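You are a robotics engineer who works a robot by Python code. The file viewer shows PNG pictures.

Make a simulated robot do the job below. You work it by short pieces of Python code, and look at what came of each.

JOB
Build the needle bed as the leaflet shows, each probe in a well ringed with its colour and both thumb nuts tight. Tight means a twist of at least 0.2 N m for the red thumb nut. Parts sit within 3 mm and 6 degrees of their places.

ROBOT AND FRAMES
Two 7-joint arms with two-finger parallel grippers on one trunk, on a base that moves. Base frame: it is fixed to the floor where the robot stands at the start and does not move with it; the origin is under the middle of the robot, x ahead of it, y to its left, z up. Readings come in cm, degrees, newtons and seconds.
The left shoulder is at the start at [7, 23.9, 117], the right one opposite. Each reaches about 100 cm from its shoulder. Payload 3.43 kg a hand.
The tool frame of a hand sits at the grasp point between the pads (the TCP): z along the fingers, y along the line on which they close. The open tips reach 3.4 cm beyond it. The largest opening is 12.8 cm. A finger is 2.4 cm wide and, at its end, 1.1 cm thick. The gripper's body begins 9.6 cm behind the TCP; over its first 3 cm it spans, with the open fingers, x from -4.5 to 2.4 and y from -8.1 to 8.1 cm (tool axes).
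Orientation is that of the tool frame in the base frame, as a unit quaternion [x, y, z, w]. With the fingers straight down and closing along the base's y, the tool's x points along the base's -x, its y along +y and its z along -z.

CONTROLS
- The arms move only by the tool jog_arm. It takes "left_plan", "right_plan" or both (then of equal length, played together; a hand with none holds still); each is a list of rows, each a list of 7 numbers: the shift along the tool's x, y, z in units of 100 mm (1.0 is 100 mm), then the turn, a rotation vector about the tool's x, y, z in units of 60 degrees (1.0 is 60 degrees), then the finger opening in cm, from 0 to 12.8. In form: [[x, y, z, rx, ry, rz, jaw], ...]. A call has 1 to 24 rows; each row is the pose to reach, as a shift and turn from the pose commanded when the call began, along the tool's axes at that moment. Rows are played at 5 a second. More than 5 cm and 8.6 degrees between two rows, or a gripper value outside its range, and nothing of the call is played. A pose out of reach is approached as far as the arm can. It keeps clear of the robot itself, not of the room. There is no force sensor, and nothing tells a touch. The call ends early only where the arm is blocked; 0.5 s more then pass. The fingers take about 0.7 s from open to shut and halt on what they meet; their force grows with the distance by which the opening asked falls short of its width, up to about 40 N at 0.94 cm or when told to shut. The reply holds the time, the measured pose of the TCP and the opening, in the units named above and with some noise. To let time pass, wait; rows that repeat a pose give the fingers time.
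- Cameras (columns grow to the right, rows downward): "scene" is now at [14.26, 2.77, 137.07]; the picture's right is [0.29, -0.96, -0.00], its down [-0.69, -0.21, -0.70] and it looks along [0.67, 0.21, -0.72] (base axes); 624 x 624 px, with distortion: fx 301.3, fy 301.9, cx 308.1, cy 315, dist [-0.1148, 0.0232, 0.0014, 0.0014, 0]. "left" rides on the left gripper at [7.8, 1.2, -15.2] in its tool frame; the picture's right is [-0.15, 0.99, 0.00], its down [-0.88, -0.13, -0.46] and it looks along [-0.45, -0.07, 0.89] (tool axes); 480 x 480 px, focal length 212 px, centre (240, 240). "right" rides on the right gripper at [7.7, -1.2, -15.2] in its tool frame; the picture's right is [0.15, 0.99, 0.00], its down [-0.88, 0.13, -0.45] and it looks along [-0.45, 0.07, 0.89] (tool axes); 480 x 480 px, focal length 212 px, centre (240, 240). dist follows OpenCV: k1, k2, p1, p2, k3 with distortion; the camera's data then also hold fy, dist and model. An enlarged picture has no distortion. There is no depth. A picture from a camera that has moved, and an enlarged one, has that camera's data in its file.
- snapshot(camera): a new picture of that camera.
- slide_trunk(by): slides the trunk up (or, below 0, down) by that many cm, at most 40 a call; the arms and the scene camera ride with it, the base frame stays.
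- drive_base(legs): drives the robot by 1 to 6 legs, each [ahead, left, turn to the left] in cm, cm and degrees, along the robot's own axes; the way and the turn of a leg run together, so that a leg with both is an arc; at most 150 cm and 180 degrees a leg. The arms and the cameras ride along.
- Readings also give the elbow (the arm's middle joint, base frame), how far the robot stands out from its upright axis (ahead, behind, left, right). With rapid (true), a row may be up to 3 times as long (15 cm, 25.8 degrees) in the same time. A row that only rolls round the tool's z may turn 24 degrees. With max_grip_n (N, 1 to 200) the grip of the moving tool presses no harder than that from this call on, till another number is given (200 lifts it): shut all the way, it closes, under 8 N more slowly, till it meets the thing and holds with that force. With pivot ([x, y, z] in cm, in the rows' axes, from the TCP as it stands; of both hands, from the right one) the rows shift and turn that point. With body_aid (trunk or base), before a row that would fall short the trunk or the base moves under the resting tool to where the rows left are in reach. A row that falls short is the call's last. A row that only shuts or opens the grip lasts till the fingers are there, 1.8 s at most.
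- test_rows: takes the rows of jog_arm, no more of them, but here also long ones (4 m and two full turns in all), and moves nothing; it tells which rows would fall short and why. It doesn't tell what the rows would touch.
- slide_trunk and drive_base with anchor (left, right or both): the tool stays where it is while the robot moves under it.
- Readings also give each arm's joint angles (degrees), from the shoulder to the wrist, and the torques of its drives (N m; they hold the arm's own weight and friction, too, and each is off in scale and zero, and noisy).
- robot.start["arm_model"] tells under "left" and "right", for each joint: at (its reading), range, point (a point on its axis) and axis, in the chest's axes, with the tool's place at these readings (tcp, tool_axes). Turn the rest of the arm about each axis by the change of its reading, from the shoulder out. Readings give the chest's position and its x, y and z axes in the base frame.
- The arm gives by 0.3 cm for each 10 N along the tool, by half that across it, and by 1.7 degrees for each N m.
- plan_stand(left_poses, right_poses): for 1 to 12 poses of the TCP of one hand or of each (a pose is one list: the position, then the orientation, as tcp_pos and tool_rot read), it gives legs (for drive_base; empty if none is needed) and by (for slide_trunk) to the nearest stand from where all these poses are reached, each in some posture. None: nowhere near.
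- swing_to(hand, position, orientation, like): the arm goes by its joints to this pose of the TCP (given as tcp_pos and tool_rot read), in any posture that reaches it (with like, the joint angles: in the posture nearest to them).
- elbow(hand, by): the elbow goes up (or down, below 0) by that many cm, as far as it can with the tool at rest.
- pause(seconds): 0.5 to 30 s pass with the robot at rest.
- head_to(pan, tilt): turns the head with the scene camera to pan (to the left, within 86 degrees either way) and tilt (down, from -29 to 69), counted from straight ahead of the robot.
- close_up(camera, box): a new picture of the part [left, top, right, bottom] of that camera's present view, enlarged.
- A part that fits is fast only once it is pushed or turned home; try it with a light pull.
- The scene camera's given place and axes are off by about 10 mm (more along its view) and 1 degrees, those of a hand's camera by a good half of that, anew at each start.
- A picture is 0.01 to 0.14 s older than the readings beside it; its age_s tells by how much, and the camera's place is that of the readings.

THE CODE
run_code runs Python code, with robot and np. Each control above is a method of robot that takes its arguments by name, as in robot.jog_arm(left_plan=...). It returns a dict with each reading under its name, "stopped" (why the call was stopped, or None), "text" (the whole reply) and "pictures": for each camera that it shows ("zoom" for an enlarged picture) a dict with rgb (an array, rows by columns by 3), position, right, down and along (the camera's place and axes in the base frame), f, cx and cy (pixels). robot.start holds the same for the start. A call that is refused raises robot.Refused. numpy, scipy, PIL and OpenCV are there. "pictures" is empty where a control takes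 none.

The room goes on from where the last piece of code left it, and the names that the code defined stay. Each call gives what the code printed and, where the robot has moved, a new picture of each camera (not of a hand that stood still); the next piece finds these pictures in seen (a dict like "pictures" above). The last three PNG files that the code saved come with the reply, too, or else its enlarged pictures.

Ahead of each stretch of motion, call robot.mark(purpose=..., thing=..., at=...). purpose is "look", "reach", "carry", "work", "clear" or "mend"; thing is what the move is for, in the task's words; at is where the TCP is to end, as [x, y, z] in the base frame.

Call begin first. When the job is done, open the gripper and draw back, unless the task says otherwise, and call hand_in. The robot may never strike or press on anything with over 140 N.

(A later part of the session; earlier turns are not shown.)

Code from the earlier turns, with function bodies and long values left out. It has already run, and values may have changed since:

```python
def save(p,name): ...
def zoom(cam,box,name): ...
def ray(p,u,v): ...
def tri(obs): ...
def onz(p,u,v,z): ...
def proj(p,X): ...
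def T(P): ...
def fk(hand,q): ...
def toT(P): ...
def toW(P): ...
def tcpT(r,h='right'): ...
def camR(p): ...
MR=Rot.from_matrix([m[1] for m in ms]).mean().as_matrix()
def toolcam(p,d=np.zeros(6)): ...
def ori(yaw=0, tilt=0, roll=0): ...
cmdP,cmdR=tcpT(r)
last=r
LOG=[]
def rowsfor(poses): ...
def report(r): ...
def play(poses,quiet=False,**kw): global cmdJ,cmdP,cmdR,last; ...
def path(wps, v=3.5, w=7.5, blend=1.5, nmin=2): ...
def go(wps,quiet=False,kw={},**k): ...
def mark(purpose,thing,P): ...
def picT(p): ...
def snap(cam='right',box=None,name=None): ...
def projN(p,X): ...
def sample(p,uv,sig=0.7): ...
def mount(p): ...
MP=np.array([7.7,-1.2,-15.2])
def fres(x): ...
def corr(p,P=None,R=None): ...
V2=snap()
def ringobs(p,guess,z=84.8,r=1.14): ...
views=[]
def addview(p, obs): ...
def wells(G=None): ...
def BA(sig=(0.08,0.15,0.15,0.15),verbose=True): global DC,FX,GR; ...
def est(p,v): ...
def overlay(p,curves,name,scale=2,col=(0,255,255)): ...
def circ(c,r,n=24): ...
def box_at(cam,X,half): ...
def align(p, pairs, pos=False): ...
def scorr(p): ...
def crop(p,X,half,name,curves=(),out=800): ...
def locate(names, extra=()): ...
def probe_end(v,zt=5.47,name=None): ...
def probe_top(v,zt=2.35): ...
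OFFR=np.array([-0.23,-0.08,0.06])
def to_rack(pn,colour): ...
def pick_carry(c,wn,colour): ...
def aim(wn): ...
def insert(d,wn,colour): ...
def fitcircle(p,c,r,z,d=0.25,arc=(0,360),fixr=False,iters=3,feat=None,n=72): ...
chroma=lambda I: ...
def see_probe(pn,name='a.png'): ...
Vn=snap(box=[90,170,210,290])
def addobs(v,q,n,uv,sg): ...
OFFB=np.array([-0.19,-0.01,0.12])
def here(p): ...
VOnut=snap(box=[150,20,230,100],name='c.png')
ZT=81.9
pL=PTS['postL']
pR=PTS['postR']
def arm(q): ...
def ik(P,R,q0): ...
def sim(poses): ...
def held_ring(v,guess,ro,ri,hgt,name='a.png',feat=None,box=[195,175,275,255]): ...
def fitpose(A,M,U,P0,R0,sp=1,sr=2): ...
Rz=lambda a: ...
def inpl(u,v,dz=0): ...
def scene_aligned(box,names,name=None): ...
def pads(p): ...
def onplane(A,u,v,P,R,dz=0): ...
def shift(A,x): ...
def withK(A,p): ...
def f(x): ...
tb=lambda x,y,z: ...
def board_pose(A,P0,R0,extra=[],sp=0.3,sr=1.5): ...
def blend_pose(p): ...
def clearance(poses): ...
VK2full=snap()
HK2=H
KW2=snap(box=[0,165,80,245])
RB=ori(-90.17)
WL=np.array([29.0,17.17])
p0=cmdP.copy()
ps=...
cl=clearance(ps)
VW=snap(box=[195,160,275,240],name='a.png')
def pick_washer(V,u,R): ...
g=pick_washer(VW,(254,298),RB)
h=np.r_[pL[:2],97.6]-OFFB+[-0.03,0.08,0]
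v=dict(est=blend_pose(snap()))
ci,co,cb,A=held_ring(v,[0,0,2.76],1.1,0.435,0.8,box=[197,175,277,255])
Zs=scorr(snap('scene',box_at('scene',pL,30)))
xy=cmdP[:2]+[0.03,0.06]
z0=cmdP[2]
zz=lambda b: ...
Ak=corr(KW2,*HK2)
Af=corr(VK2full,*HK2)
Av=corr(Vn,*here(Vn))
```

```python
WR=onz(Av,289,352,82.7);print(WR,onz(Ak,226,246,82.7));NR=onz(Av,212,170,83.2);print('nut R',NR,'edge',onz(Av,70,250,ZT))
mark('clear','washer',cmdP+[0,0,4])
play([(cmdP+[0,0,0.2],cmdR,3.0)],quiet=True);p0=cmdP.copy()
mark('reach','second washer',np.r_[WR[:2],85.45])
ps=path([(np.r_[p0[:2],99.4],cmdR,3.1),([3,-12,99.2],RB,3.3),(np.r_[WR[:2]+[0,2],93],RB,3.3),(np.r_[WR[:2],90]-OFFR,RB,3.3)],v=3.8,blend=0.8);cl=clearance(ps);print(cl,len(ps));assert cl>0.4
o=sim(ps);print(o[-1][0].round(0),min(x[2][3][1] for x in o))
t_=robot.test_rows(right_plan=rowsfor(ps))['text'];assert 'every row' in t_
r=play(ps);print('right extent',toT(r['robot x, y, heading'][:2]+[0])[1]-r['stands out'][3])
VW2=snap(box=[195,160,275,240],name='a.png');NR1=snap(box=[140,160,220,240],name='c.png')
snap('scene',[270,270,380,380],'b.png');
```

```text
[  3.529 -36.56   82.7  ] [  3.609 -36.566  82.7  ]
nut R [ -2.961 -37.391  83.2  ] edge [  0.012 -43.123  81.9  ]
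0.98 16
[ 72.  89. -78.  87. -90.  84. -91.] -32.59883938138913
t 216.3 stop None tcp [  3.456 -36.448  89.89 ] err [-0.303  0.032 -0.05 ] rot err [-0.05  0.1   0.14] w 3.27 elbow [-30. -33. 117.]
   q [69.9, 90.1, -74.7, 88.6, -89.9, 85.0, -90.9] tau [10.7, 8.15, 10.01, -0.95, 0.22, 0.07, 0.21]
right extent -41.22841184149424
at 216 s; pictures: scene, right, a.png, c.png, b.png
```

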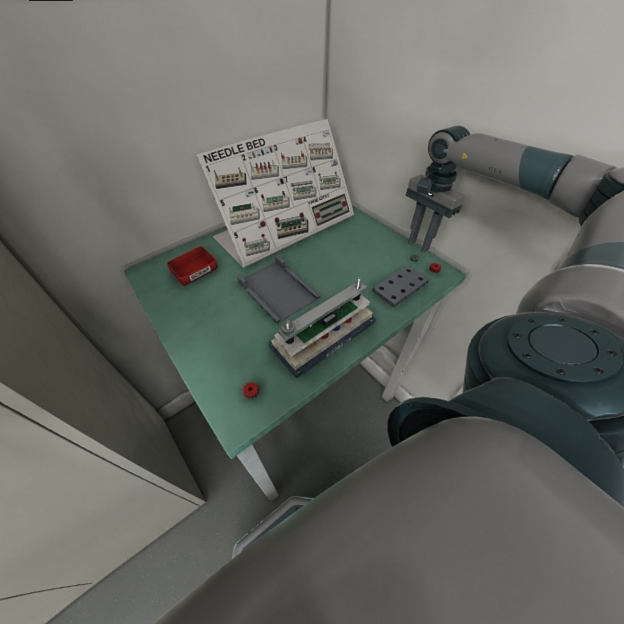

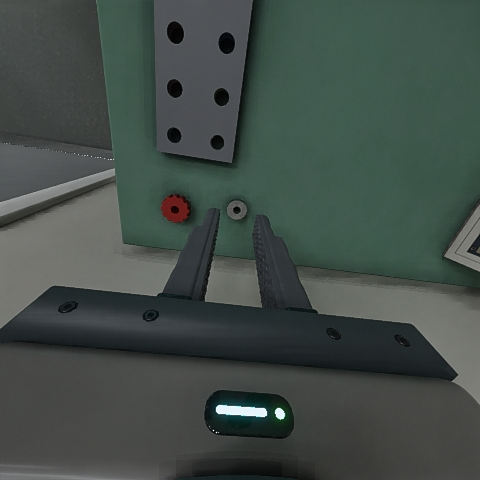

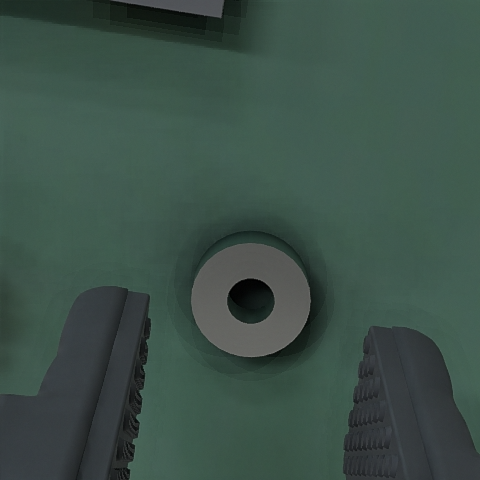

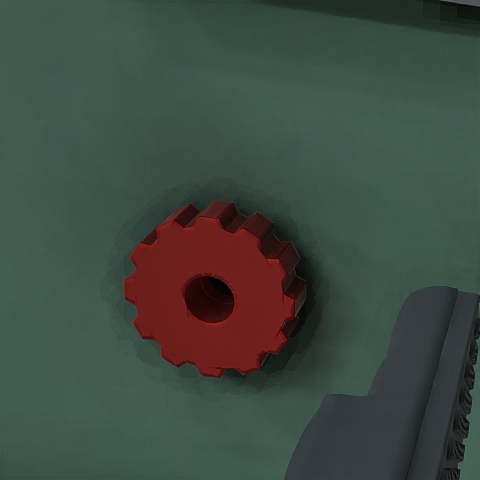

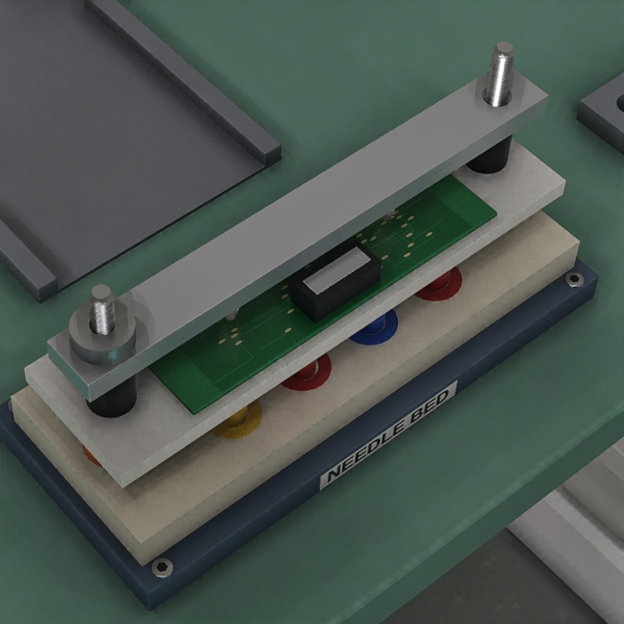

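```python
HW2=here(VW2)
g=pick_washer(VW2,(251,301),RB)
h=np.r_[pR[:2],97.6]-OFFB+[-0.03,0.1,0];mark('carry','second washer',np.r_[pR[:2],94.7])
go([(g+[0,0.2,3],RB,0),([0.8,-16,98.6],RB,0),(h+[0,0,0.9],RB,0),(h,RB,0)],v=3.6,blend=1)
v=dict(est=blend_pose(snap()));print(v['est'][0]-cmdP)
ci,co,cb,A=held_ring(v,[0,0,2.76],1.1,0.435,0.8,box=[197,175,277,255]);print(ci-pR,cb-pR)
crop(A,ci-[0,0,1.2],110,'a.png',[circ(ci,0.435),circ(cb,1.1),circ(pR,0.298),circ(np.r_[pR[:2],91.1],0.56)],out=880)
Zs=scorr(snap('scene',box_at('scene',pR,30)));crop(Zs,pR,150,'b.png',[circ(cb,1.1),circ(ci,0.435),circ(pR,0.3,12),circ(np.r_[pR[:2],91.1],0.56,12)],out=700)
```

```text
[  3.502 -36.506  82.7  ] 1.0996727894545073 0.0022289500089811565 [  3.501 -36.508  82.7  ] 0.43464602041679556
[-0.254 -0.026 -0.068]
t 218.8 stop None tcp [  3.583 -36.545  85.68 ] err [-0.172 -0.064  0.142] rot err [0.16 0.2  0.14] w 2.05 elbow [-29. -33. 116.]
   q [66.1, 89.0, -77.1, 87.2, -89.7, 79.1, -91.2] tau [10.24, 10.44, 9.34, -1.39, 0.39, -0.07, 0.15]
t 222.4 stop None tcp [-0.314 -8.485 97.52 ] err [-0.339 -0.129  0.04 ] rot err [0.16 0.2  0.14] w 2.05 elbow [-24. -32. 116.]
   q [78.9, 82.1, -69.8, 131.1, -84.9, 97.9, -40.3] tau [11.07, 3.69, 8.29, -1.52, 0.25, -0.07, 0.13]
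[-0.227 -0.095  0.11 ]
hole [-0.221 -8.407 94.83 ] r 0.433 0.0016 outer [-0.221 -8.393 94.83 ] 0.0017 bottom [-0.226 -8.415 94.03 ] 0.004 in tool [ 0.041 -0.012  2.76 ]
[-0.086  0.059  1.314] [-0.09   0.052  0.514]
at 222 s; pictures: scene, right, a.png, b.png
```

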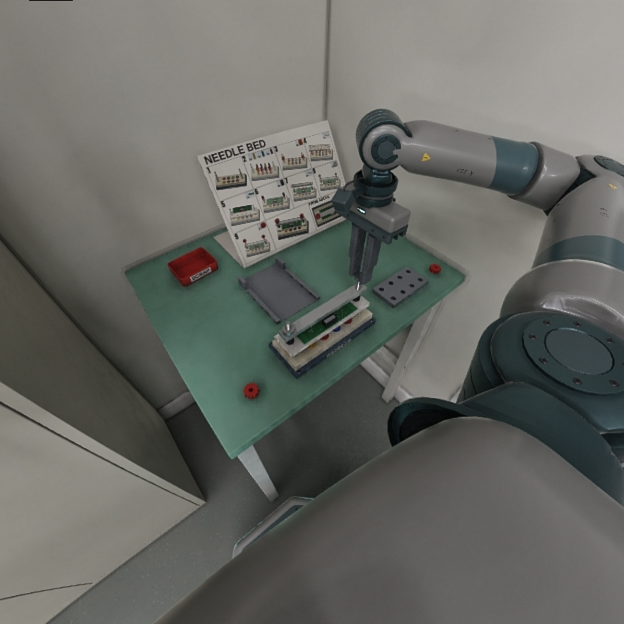

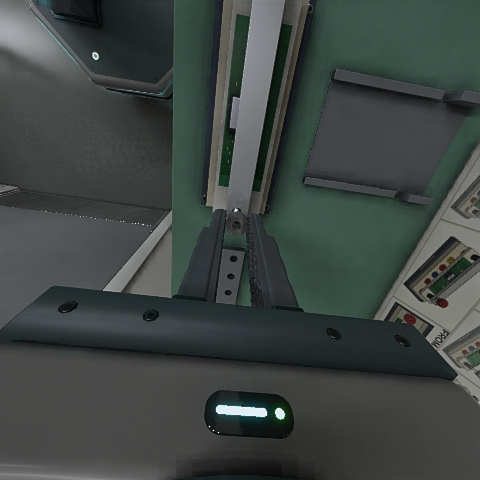

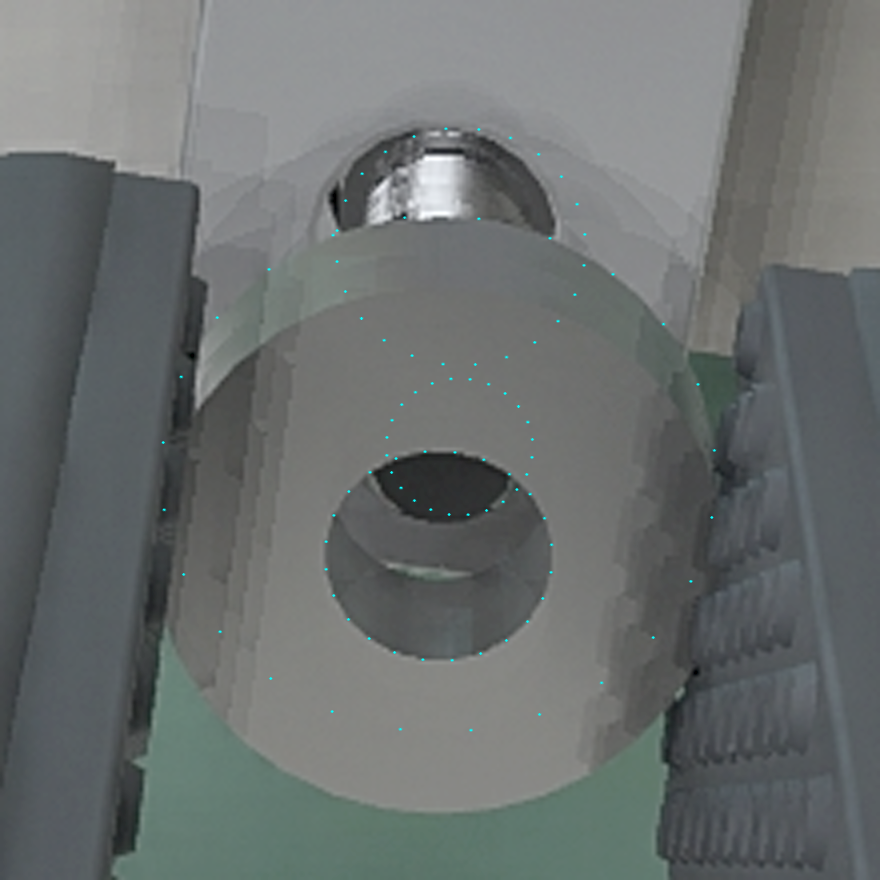

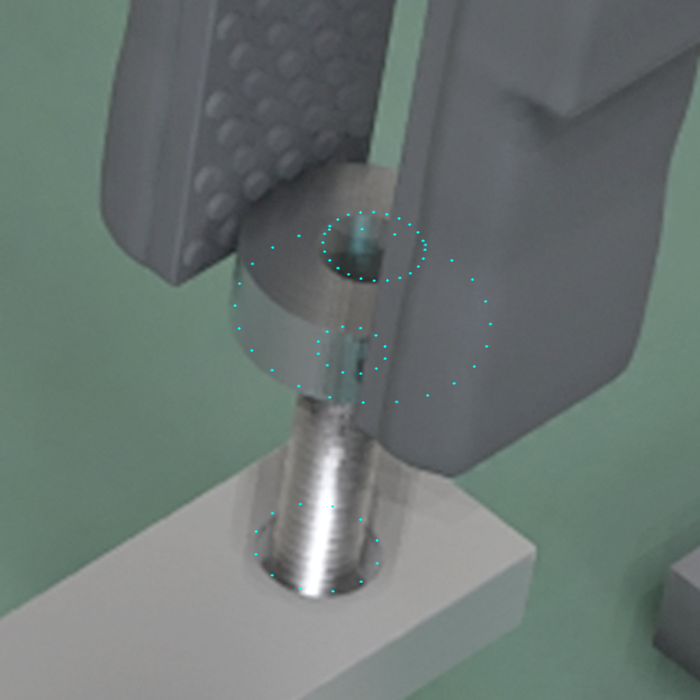

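```python
xy=cmdP[:2]+[0.015,-0.04];z0=cmdP[2];zz=lambda b:z0+(b-93.93)
r=play([(np.r_[xy,zz(b)],RB,0) for b in (93.7,93.45,93.05,92.4,91.7,91.25,90.95)])
snap('scene',box_at('scene',pR-[0,0,1],35),'b.png')
An=corr(NR1,*HW2)
X,e=tri([(An,209,297),(Av,212,170)]);print(X,e)
for z in (83.0,83.1,83.2,83.3):
    ci,ri,ei=fitcircle(An,onz(An,209,297,z),0.47,z,d=0.1);print(z,ci,ri,ei)
def teeth(A,c,z,rs=(1.3,1.75)):
    a=np.radians(np.arange(0,360,2));rr=np.linspace(*rs,60);U=np.c_[np.cos(a),np.sin(a)]
    X=np.concatenate([c[:2]+U[:,None]*rr[None,:,None],np.full((len(a),60,1),z)],-1);I=sample(A,projN(A,X.reshape(-1,3))).reshape(len(a),60,3)
    red=(I[...,0]-I[...,1])>0.5*np.median((I[:,0,0]-I[:,0,1]));return np.degrees(a),np.array([rr[np.argmin(np.r_[k,False])-1] for k in red])
ci,ri,ei=fitcircle(An,onz(An,209,297,83.1),0.47,83.1,d=0.1)
a,rad=teeth(An,ci,83.1);print(rad.round(2)[::2])
for n_ in range(10,17): print(n_,np.abs((rad*np.exp(1j*n_*np.radians(a))).mean()).round(3),end='; ')
overlay(An,[circ(ci,ri),circ(ci,1.6,48),circ(np.r_[ci[:2],ZT],1.6,48)],'a.png')
Al=corr(VOnut,*here(VOnut));overlay(Al,[],'c.png')
```

```text
t 224.0 stop None tcp [-0.155 -8.425 94.86 ] err [-0.195 -0.028  0.36 ] rot err [-0.21 -0.09 -0.01] w 1.96 elbow [-25. -32. 116.]
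   q [75.6, 82.4, -71.6, 131.6, -88.8, 94.4, -40.4] tau [9.93, 4.0, 7.79, -0.85, 0.23, -0.38, 0.12]
[ -3.07 -37.17  83.51] [0.06, 0.06]
83.0 [ -3.172 -37.354  83.   ] 0.4450061910815436 0.002616652245410661
83.1 [ -3.146 -37.316  83.1  ] 0.44300208603687796 0.0026152010494001343
83.2 [ -3.121 -37.277  83.2  ] 0.44099703529687345 0.002611943768492997
83.3 [ -3.095 -37.239  83.3  ] 0.4390018520080794 0.0026238974651676406
[1.52 1.52 1.54 1.44 1.36 1.37 1.49 1.54 1.54 1.54 1.52 1.38 1.37 1.44 1.54 1.56 1.56 1.55 1.42 1.38 1.38 1.67 1.67 1.63 1.56 1.5  1.38 1.38 1.48
 1.58 1.54 1.53 1.51 1.39 1.36 1.41 1.51 1.51 1.51 1.51 1.42 1.35 1.38 1.45 1.51 1.51 1.5  1.48 1.35 1.33 1.35 1.48 1.5  1.5  1.5  1.41 1.33 1.34
 1.4  1.5  1.49 1.49 1.48 1.35 1.32 1.34 1.46 1.49 1.49 1.5  1.43 1.34 1.35 1.4  1.5  1.5  1.5  1.51 1.39 1.35 1.36 1.47 1.51 1.51 1.51 1.48 1.36
 1.36 1.41 1.51]
10 0.002; 11 0.003; 12 0.048; 13 0.007; 14 0.006; 15 0.003; 16 0.002;
at 224 s; pictures: scene, right, b.png, a.png, c.png
```

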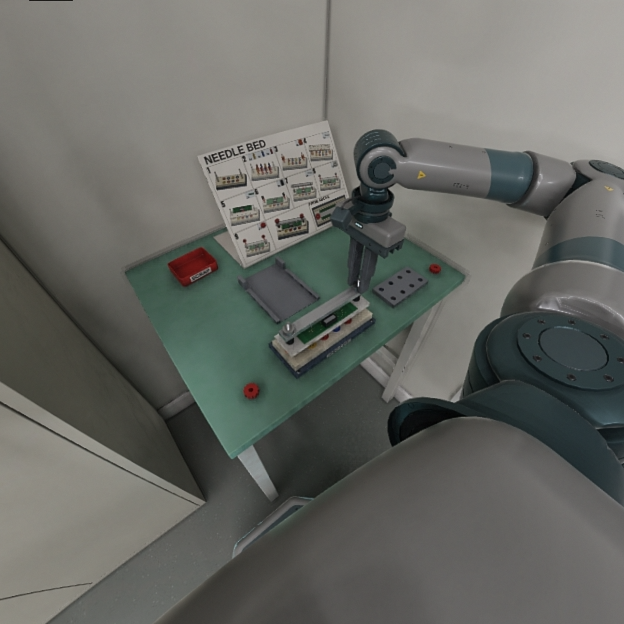

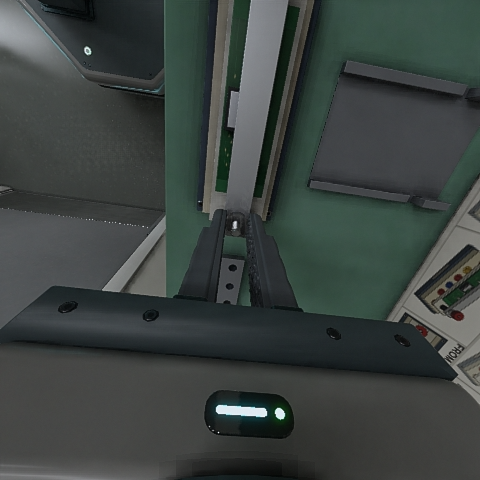

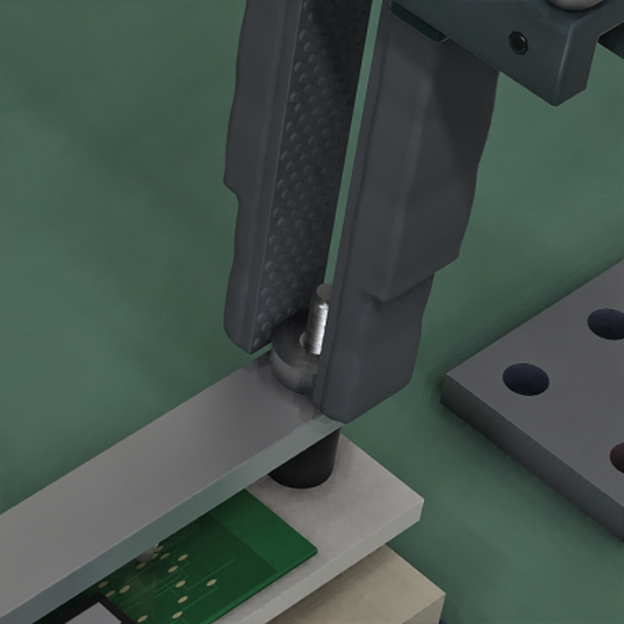

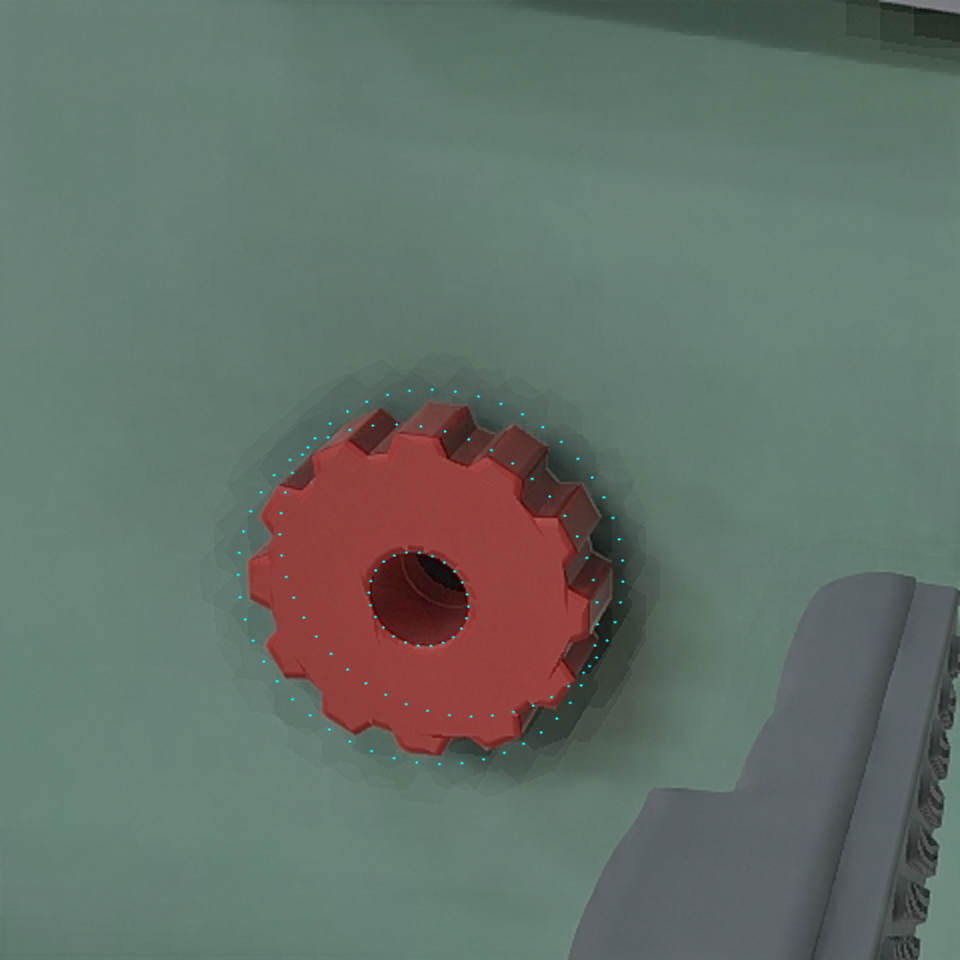

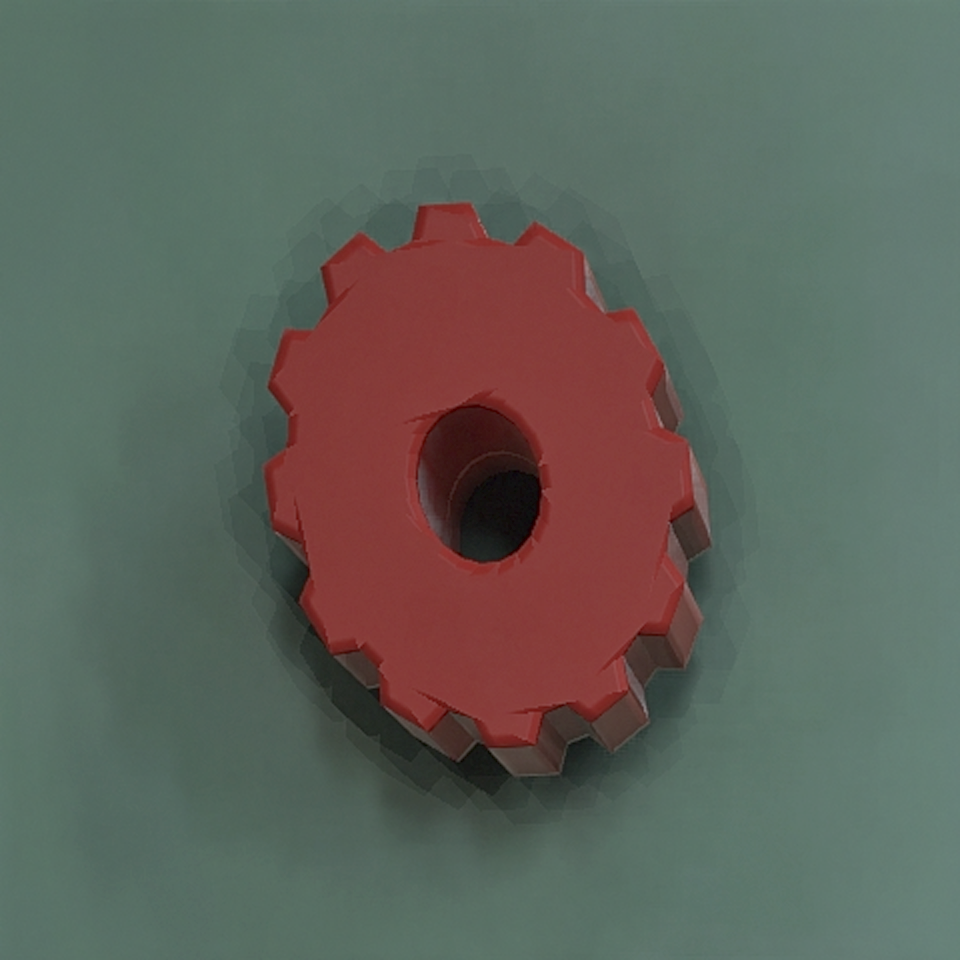

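```python
NR=np.array([-3.12,-37.3]);ph=np.degrees(np.angle((rad*np.exp(1j*12*np.radians(a))).mean()))/12;print('rib at',ph)
mark('clear','second washer',cmdP+[0,0,4])
play([(cmdP+[0,0,0.2],cmdR,3.0)],quiet=True);p0=cmdP.copy()
RN=ori(-90+ph)
mark('reach','red thumb nut',np.r_[NR,85.5])
ps=path([(np.r_[p0[:2],99.2],cmdR,3.1),([-1,-16,99],RB,3.6),(np.r_[NR+[0,2],93],RN,4.2),(np.r_[NR,90]-OFFR,RN,4.2)],v=3.8,blend=0.8);cl=clearance(ps);print(cl,len(ps));assert cl>0.4
o=sim(ps);print(o[-1][0].round(0),min(x[2][3][1] for x in o))
t_=robot.test_rows(right_plan=rowsfor(ps))['text'];assert 'every row' in t_
r=play(ps);print('right extent',toT(r['robot x, y, heading'][:2]+[0])[1]-r['stands out'][3])
VN=snap(box=[195,165,275,245],name='a.png')
snap('scene',[270,270,380,380],'b.png');
```

```text
rib at 1.2545503303182024
1.0 12
[ 71.  98. -80.  95. -88.  80. -93.] -32.73745192904061
t 228.4 stop None tcp [ -3.022 -37.375  89.87 ] err [-0.132 -0.155 -0.07 ] rot err [ 0.26 -0.01 -0.05] w 4.17 elbow [-36. -33. 119.]
   q [69.2, 98.8, -77.7, 95.6, -87.5, 81.5, -93.8] tau [6.66, 8.6, 10.04, -1.27, 0.25, 0.06, 0.21]
right extent -41.72841184149424
at 228 s; pictures: scene, right, a.png, b.png
```

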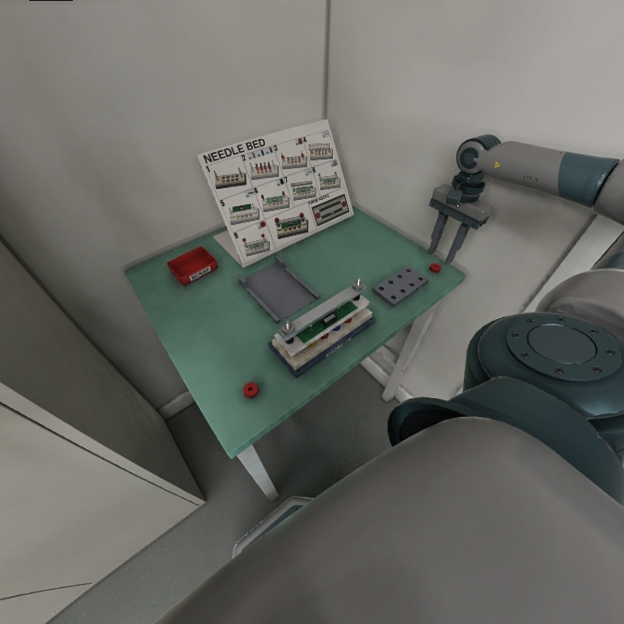

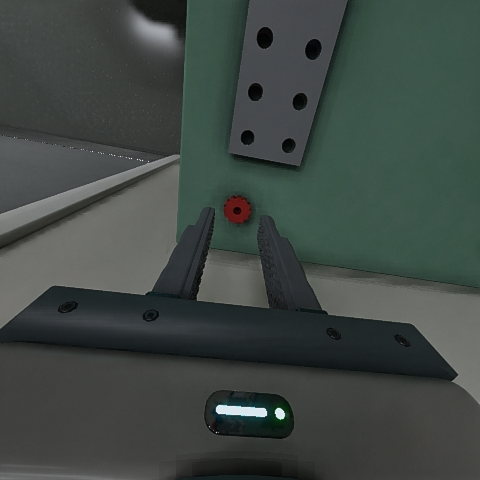

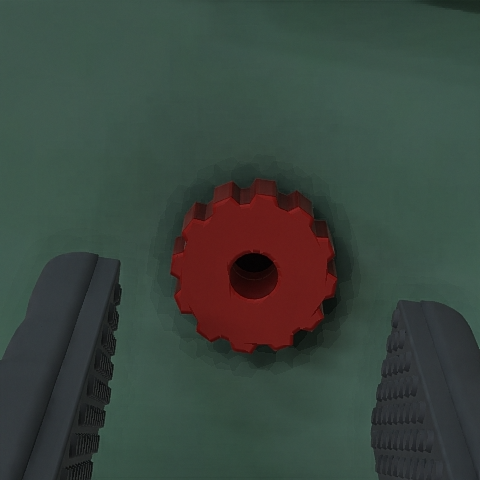

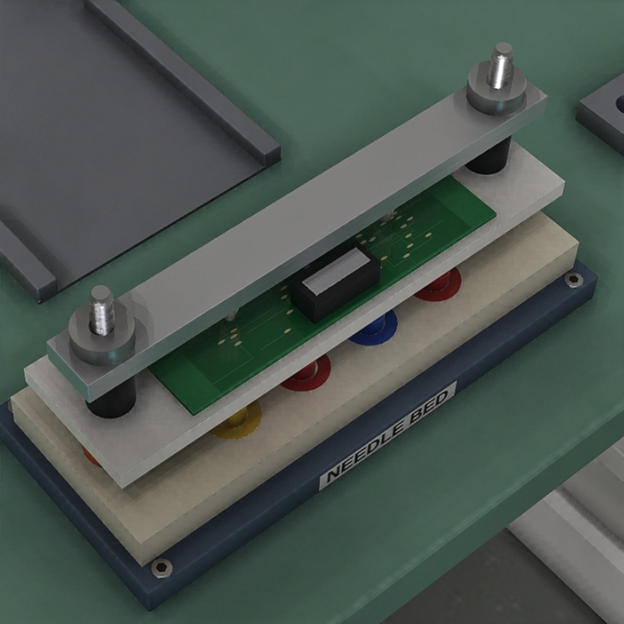

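```python
H=here(VN);H=(np.r_[H[0][:2],(H[0][2]+cmdP[2]+0.02)/2],H[1]);A=corr(VN,*H)
b=onz(A,266,179.5,ZT)
for z in (83.0,83.1,83.2,83.3): print(z,onz(A,265,195,z)-b)
ci,ri,ei=fitcircle(A,onz(A,253.5,275,83.1),0.44,83.1,d=0.08);print(ci,ri,ei)
a,rad=teeth(A,ci,83.1);print(np.percentile(rad[100:170],[10,90]))
off=H[0]-cmdP;print(off)
g=np.r_[ci[:2],85.5]-off;mark('reach','red thumb nut',g+off)
play(path([(g+[0,0,2.5],RN,4.1),(g,RN,3.9)],v=1.8,blend=0.5),quiet=True)
r=play([(cmdP,cmdR,0)],max_grip_n=18)
assert 2.7<r['right_gripper_width']<3.1
YR=33.0;RS=ori(YR)
h=np.r_[pR[:2],97.7]-np.array([-0.19,-0.06,0.11]);mark('carry','red thumb nut',np.r_[pR[:2],97.1])
ps=path([(g+[0,0.3,3],RN,0),([-2.5,-32,92.5],ori(-82),0),([-0.5,-14,98.8],ori(15),0),(h+[0,0,0.9],RS,0),(h,RS,0)],v=3.6,w=8.3,blend=1)
ext=min(min((P+R@[x,y,-10])[1] for x in(-4.5,2.4) for y in(-8.1,8.1)) for P,R,j in ps);print(len(ps),'body min Y',ext,sim(ps)[-1][0].round(0));assert ext>-42.3
t_=robot.test_rows(right_plan=rowsfor(ps))['text'];assert 'every row' in t_
play(ps)
v=dict(est=blend_pose(snap()));print(v['est'][0]-cmdP)
P,R=v['est'];A=est(snap(box=[197,175,277,255]),v);gq=P+R@[0,0,2.4];ci,ri,ei=fitcircle(A,gq,0.44,gq[2],d=0.15);print(ci,ri,ei,'in tool',R.T@(ci-P),ci-pR)
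crop(A,ci-[0,0,1.2],130,'a.png',[circ(ci,ri),circ(pR,0.298),circ(np.r_[pR[:2],91.91],1.1,48)],out=910)
Zs=scorr(snap('scene',box_at('scene',pR,30)));crop(Zs,pR,150,'b.png',[circ(ci-[0,0,1.2],1.5,36),circ(ci,0.44),circ(pR,0.3,12),circ(np.r_[pR[:2],91.91],1.1,24)],out=700)
```

```text
83.0 [-0.027  0.008  1.1  ]
83.1 [-0.032  0.035  1.2  ]
83.2 [-0.038  0.062  1.3  ]
83.3 [-0.043  0.089  1.4  ]
[ -2.934 -37.348  83.1  ] 0.44235916153109633 0.0023945614177710572
[1.331 1.498]
[-0.084 -0.171  0.002]
t 230.8 stop None tcp [ -3.005 -37.31   85.58 ] err [-0.155 -0.133  0.082] rot err [ 0.21  0.1  -0.05] w 2.89 elbow [-35. -32. 118.]
   q [65.8, 97.6, -81.3, 94.8, -88.0, 74.6, -93.6] tau [6.38, 10.17, 9.46, -1.81, 0.32, -0.06, 0.13]
19 body min Y -41.68265489727276 [  75.   81.  -67.  130.  -86.   98. -164.]
t 235.2 stop None tcp [-0.04  -8.353 97.63 ] err [-0.094  0.054  0.04 ] rot err [ 0.14  0.34 -0.1 ] w 2.87 elbow [-24. -32. 116.]
   q [80.4, 82.0, -71.3, 130.9, -84.8, 97.8, -163.4] tau [11.2, 3.25, 8.22, -1.23, 0.19, -0.01, 0.18]
[-0.148 -0.017  0.081]
[-0.032 -8.357 95.271] 0.4439266617550147 0.0077921948455030865 in tool [-0.091  0.015  2.4  ] [0.104 0.11  1.755]
at 235 s; pictures: scene, right, a.png, b.png
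```

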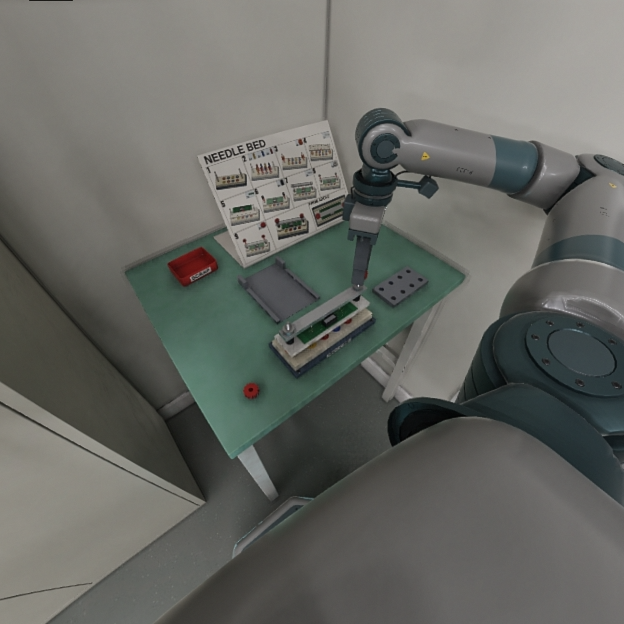

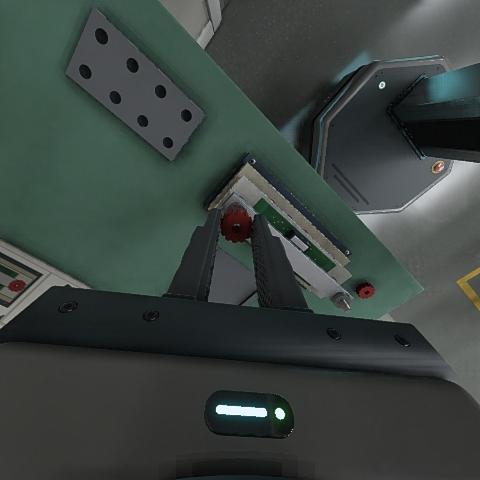

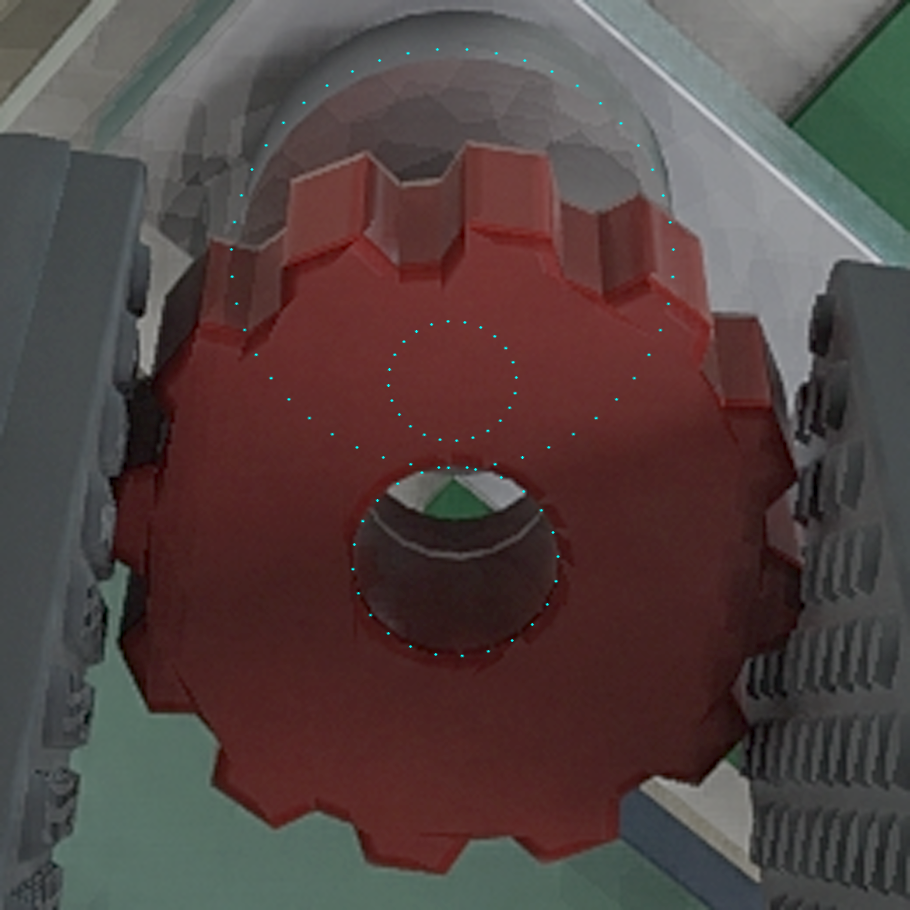

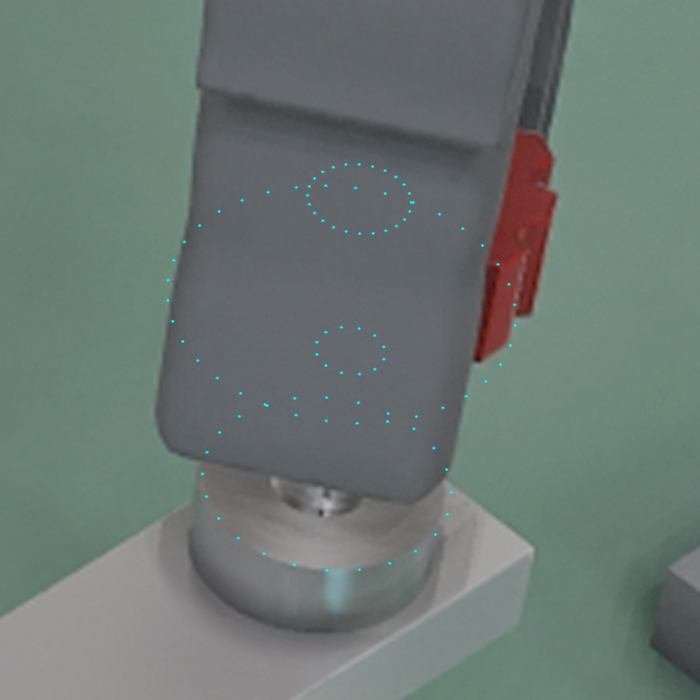

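```python
def teeth2(A,c,z,rs=(1.22,1.62)):
    a=np.radians(np.arange(0,360,1.));rr=np.linspace(*rs,81);U=np.c_[np.cos(a),np.sin(a)]
    X=np.concatenate([c[:2]+U[:,None]*rr[None,:,None],np.full((len(a),81,1),z)],-1);I=sample(A,projN(A,X.reshape(-1,3))).reshape(len(a),81,3)
    s=I[...,0]-I[...,1];th_=(s[:,:5].mean(1)+s[:,-5:].mean(1))/2
    return np.degrees(a),np.array([rr[np.argmin(np.r_[k>t,False])-1] for k,t in zip(s,th_)])
Apick=corr(VN,*H);cp=fitcircle(Apick,onz(Apick,253.5,275,83.1),0.44,83.1,d=0.08)[0]
a0,r0=teeth2(Apick,cp,83.1);a1,r1=teeth2(A,ci,ci[2])
k0=(a0>205)&(a0<335);k1=(a1<YR+55)|(a1>YR+305)
print('pick',np.percentile(r0[k0],[15,80]),'held',np.percentile(r1[k1],[15,80]))
ph1=np.degrees(np.angle((r1[k1]-r1[k1].mean())@np.exp(12j*np.radians(a1[k1]))))/12;print(ph1)
cw,rw,ew=fitcircle(A,pR,1.1,91.92,d=0.12,arc=(YR+130,YR+230),fixr=True);cw2,_,ew2=fitcircle(A,pR,1.1,91.12,d=0.1,arc=(YR+150,YR+210),fixr=True);print('washer by hand',cw-pR,ew,cw2-pR,ew2)
cs,_,es=fitcircle(Zs,pR,1.1,91.12,d=0.15,arc=(50,230),fixr=True);print('washer by scene',cs-pR,es)
def nutpts(c,z): return np.array([[c[0]+1.505*np.cos(np.radians(ph1+30*k+s_)),c[1]+1.505*np.sin(np.radians(ph1+30*k+s_)),z] for k in range(12) for s_ in(-7,7)])
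crop(Zs,ci+[-1,-0.7,-0.6],60,'b.png',[nutpts(ci,ci[2]),nutpts(ci,ci[2]-1.2)],out=720)
crop(A,ci-[0,0,0.6],130,'a.png',[nutpts(ci,ci[2]),nutpts(ci,ci[2]-1.2),circ(cw,1.1,40)],out=910)
```

```text
pick [1.345 1.505] held [1.35  1.515]
2.9281238012740207
washer by hand [ 0.01   0.056 -1.596] 0.0029784845018957506 [ 0.008  0.055 -2.396] 0.0023441104831791737
washer by scene [ 0.03   0.042 -2.396] 0.004360012434290073
at 235 s; pictures: b.png, a.png
```

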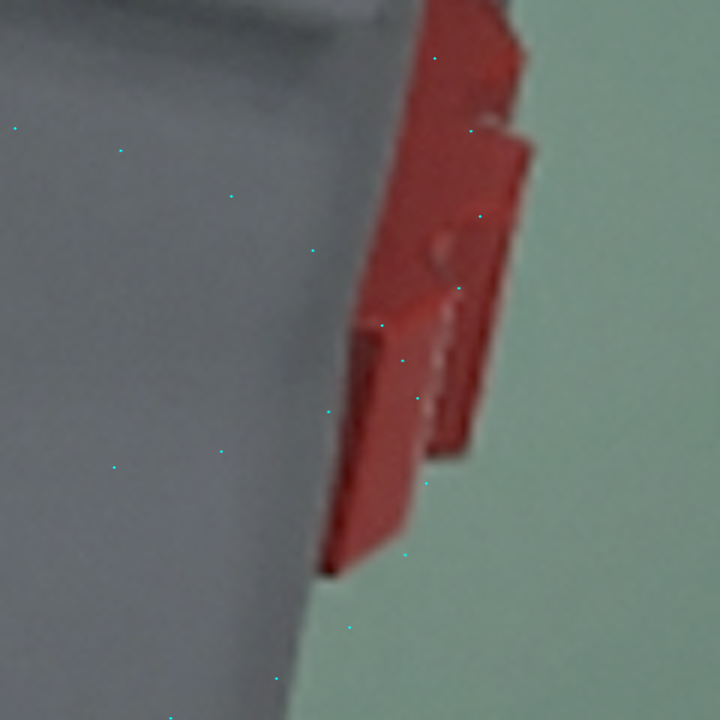

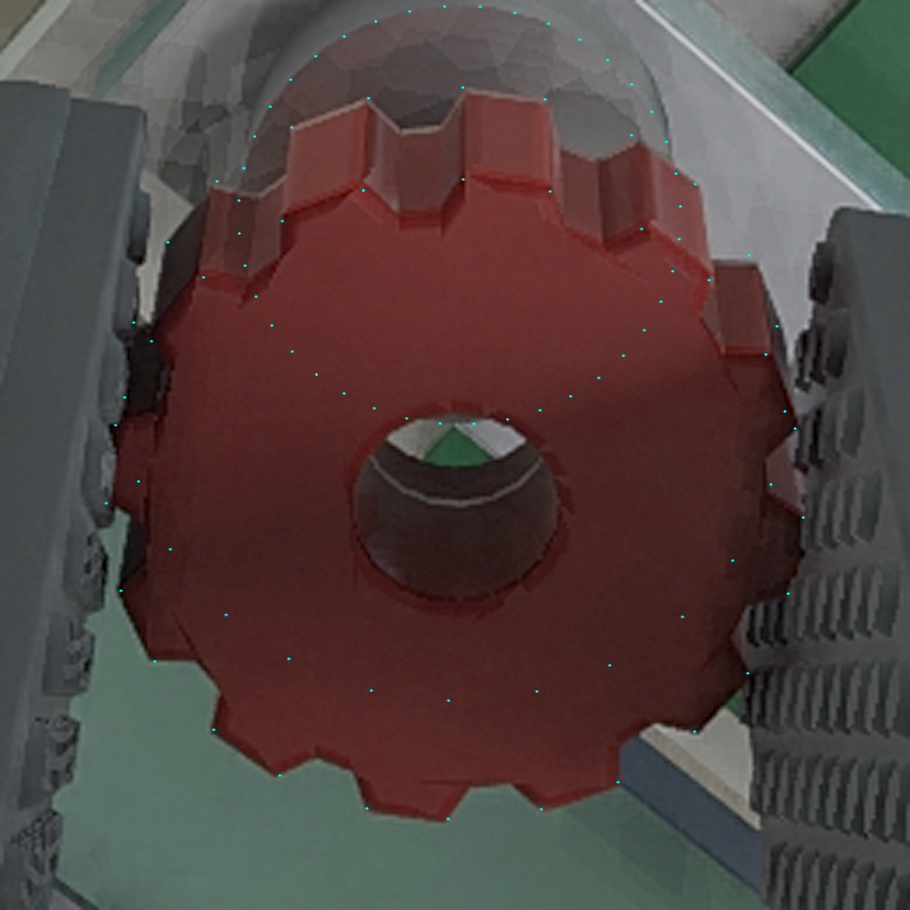

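```python
gq=P+R@[0.08,0,2.02];ci,ri,ei=fitcircle(A,gq,0.435,gq[2],d=0.1);NT=R.T@(ci-P);print(ci,ri,'in tool',NT,ci-pR)
dd=(ci-pR)[:2]-0.6*(cw-pR)[:2];print(dd)
xy=cmdP[:2]-dd;z0=cmdP[2];bot=P[2]-3.6;zz=lambda b:z0+(b-bot)
r=play([(np.r_[xy,zz(b)],RS,0) for b in (93.8,93.55,93.35,93.2)])
def look(name='a.png',name2=None,post=None):
    post=pR if post is None else post
    p=snap(box=[197,175,277,255]);H=here(p);A=corr(p,*H);crop(A,H[0]+H[1]@[0,0,2.6],130,name,[],out=650)
    if name2: Zs=scorr(snap('scene',box_at('scene',post,30)));crop(Zs,post,170,name2,[circ(post,0.3,12),circ(np.r_[post[:2],91.92],1.1,24)],out=680)
    return A,H
look('a.png','b.png');
```

```text
[-0.158 -8.468 95.651] 0.4338351127273923 in tool [ 0.075 -0.009  2.02 ] [-0.022 -0.001  2.135]
[-0.028 -0.035]
t 236.3 stop None tcp [-0.056 -8.524 96.81 ] err [-0.139 -0.152  0.091] rot err [ 0.24  0.21 -0.1 ] w 2.87 elbow [-24. -32. 117.]
   q [79.3, 82.2, -71.8, 131.0, -85.8, 96.7, -163.4] tau [11.1, 3.62, 8.0, -1.23, 0.18, 0.0, 0.11]
at 236 s; pictures: scene, right, a.png, b.png
```

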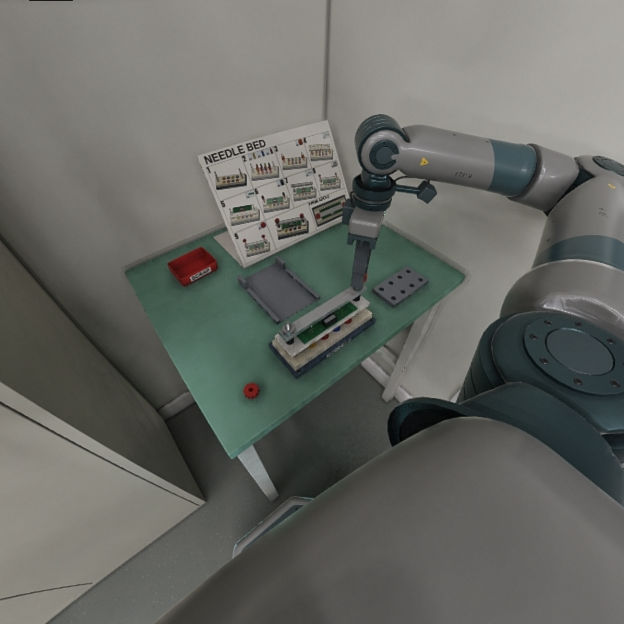

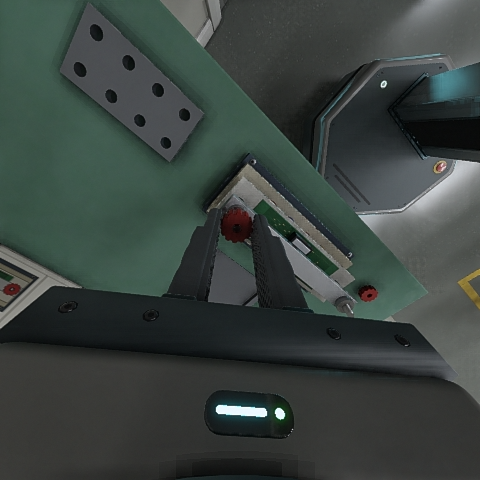

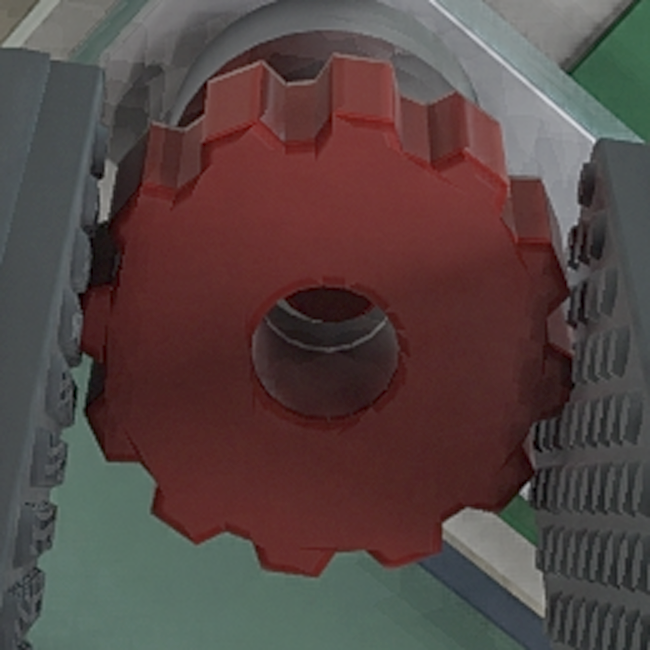

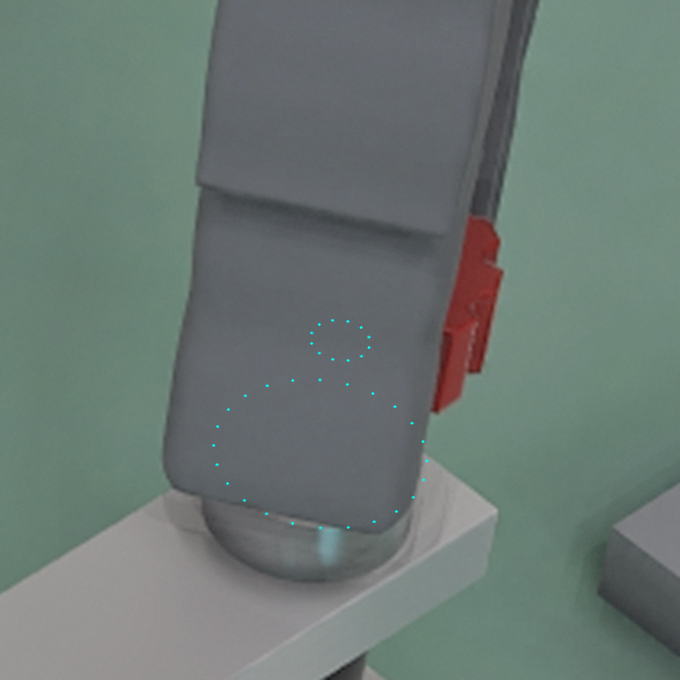

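```python
def zerr():
    p=snap();Rc=camR(p)@MR.T;return 0.7*tcpT(last)[0][2]+0.3*(p['position']-Rc@MP)[2]-cmdP[2]
for i in range(5):
    r=play([(cmdP-[0,0,0.2],RS,0),(cmdP-[0,0,0.35],RS,0)]);e=zerr();print('give',round(e,2),'nut bottom',round(cmdP[2]+e-3.6,2))
    if e>0.22: break
look('a.png','b.png');
```

```text
t 237.1 stop None tcp [ 0.013 -8.505 96.57 ] err [-0.069 -0.133  0.201] rot err [ 0.24  0.21 -0.1 ] w 2.87 elbow [-24. -32. 116.]
   q [79.0, 82.2, -71.9, 131.1, -86.2, 96.4, -163.4] tau [11.22, 3.03, 8.2, -1.26, 0.2, -0.02, 0.16]
give 0.2 nut bottom 92.97
t 237.9 stop None tcp [-0.138 -8.466 95.97 ] err [-0.221 -0.094 -0.049] rot err [ 0.24  0.21 -0.1 ] w 2.87 elbow [-25. -32. 116.]
   q [78.5, 82.3, -72.2, 131.1, -86.7, 95.9, -163.5] tau [11.3, 3.48, 8.45, -1.12, 0.12, -0.04, 0.13]
give -0.03 nut bottom 92.39
t 238.4 stop None tcp [-0.09  -8.441 95.89 ] err [-0.173 -0.07   0.221] rot err [ 0.14  0.34 -0.1 ] w 2.89 elbow [-25. -32. 116.]
   q [78.3, 82.2, -72.3, 131.2, -86.9, 95.7, -163.5] tau [10.25, 2.61, 7.84, -1.46, -0.01, -0.33, 0.18]
give 0.26 nut bottom 92.33
at 238 s; pictures: scene, right, a.png, b.png
```

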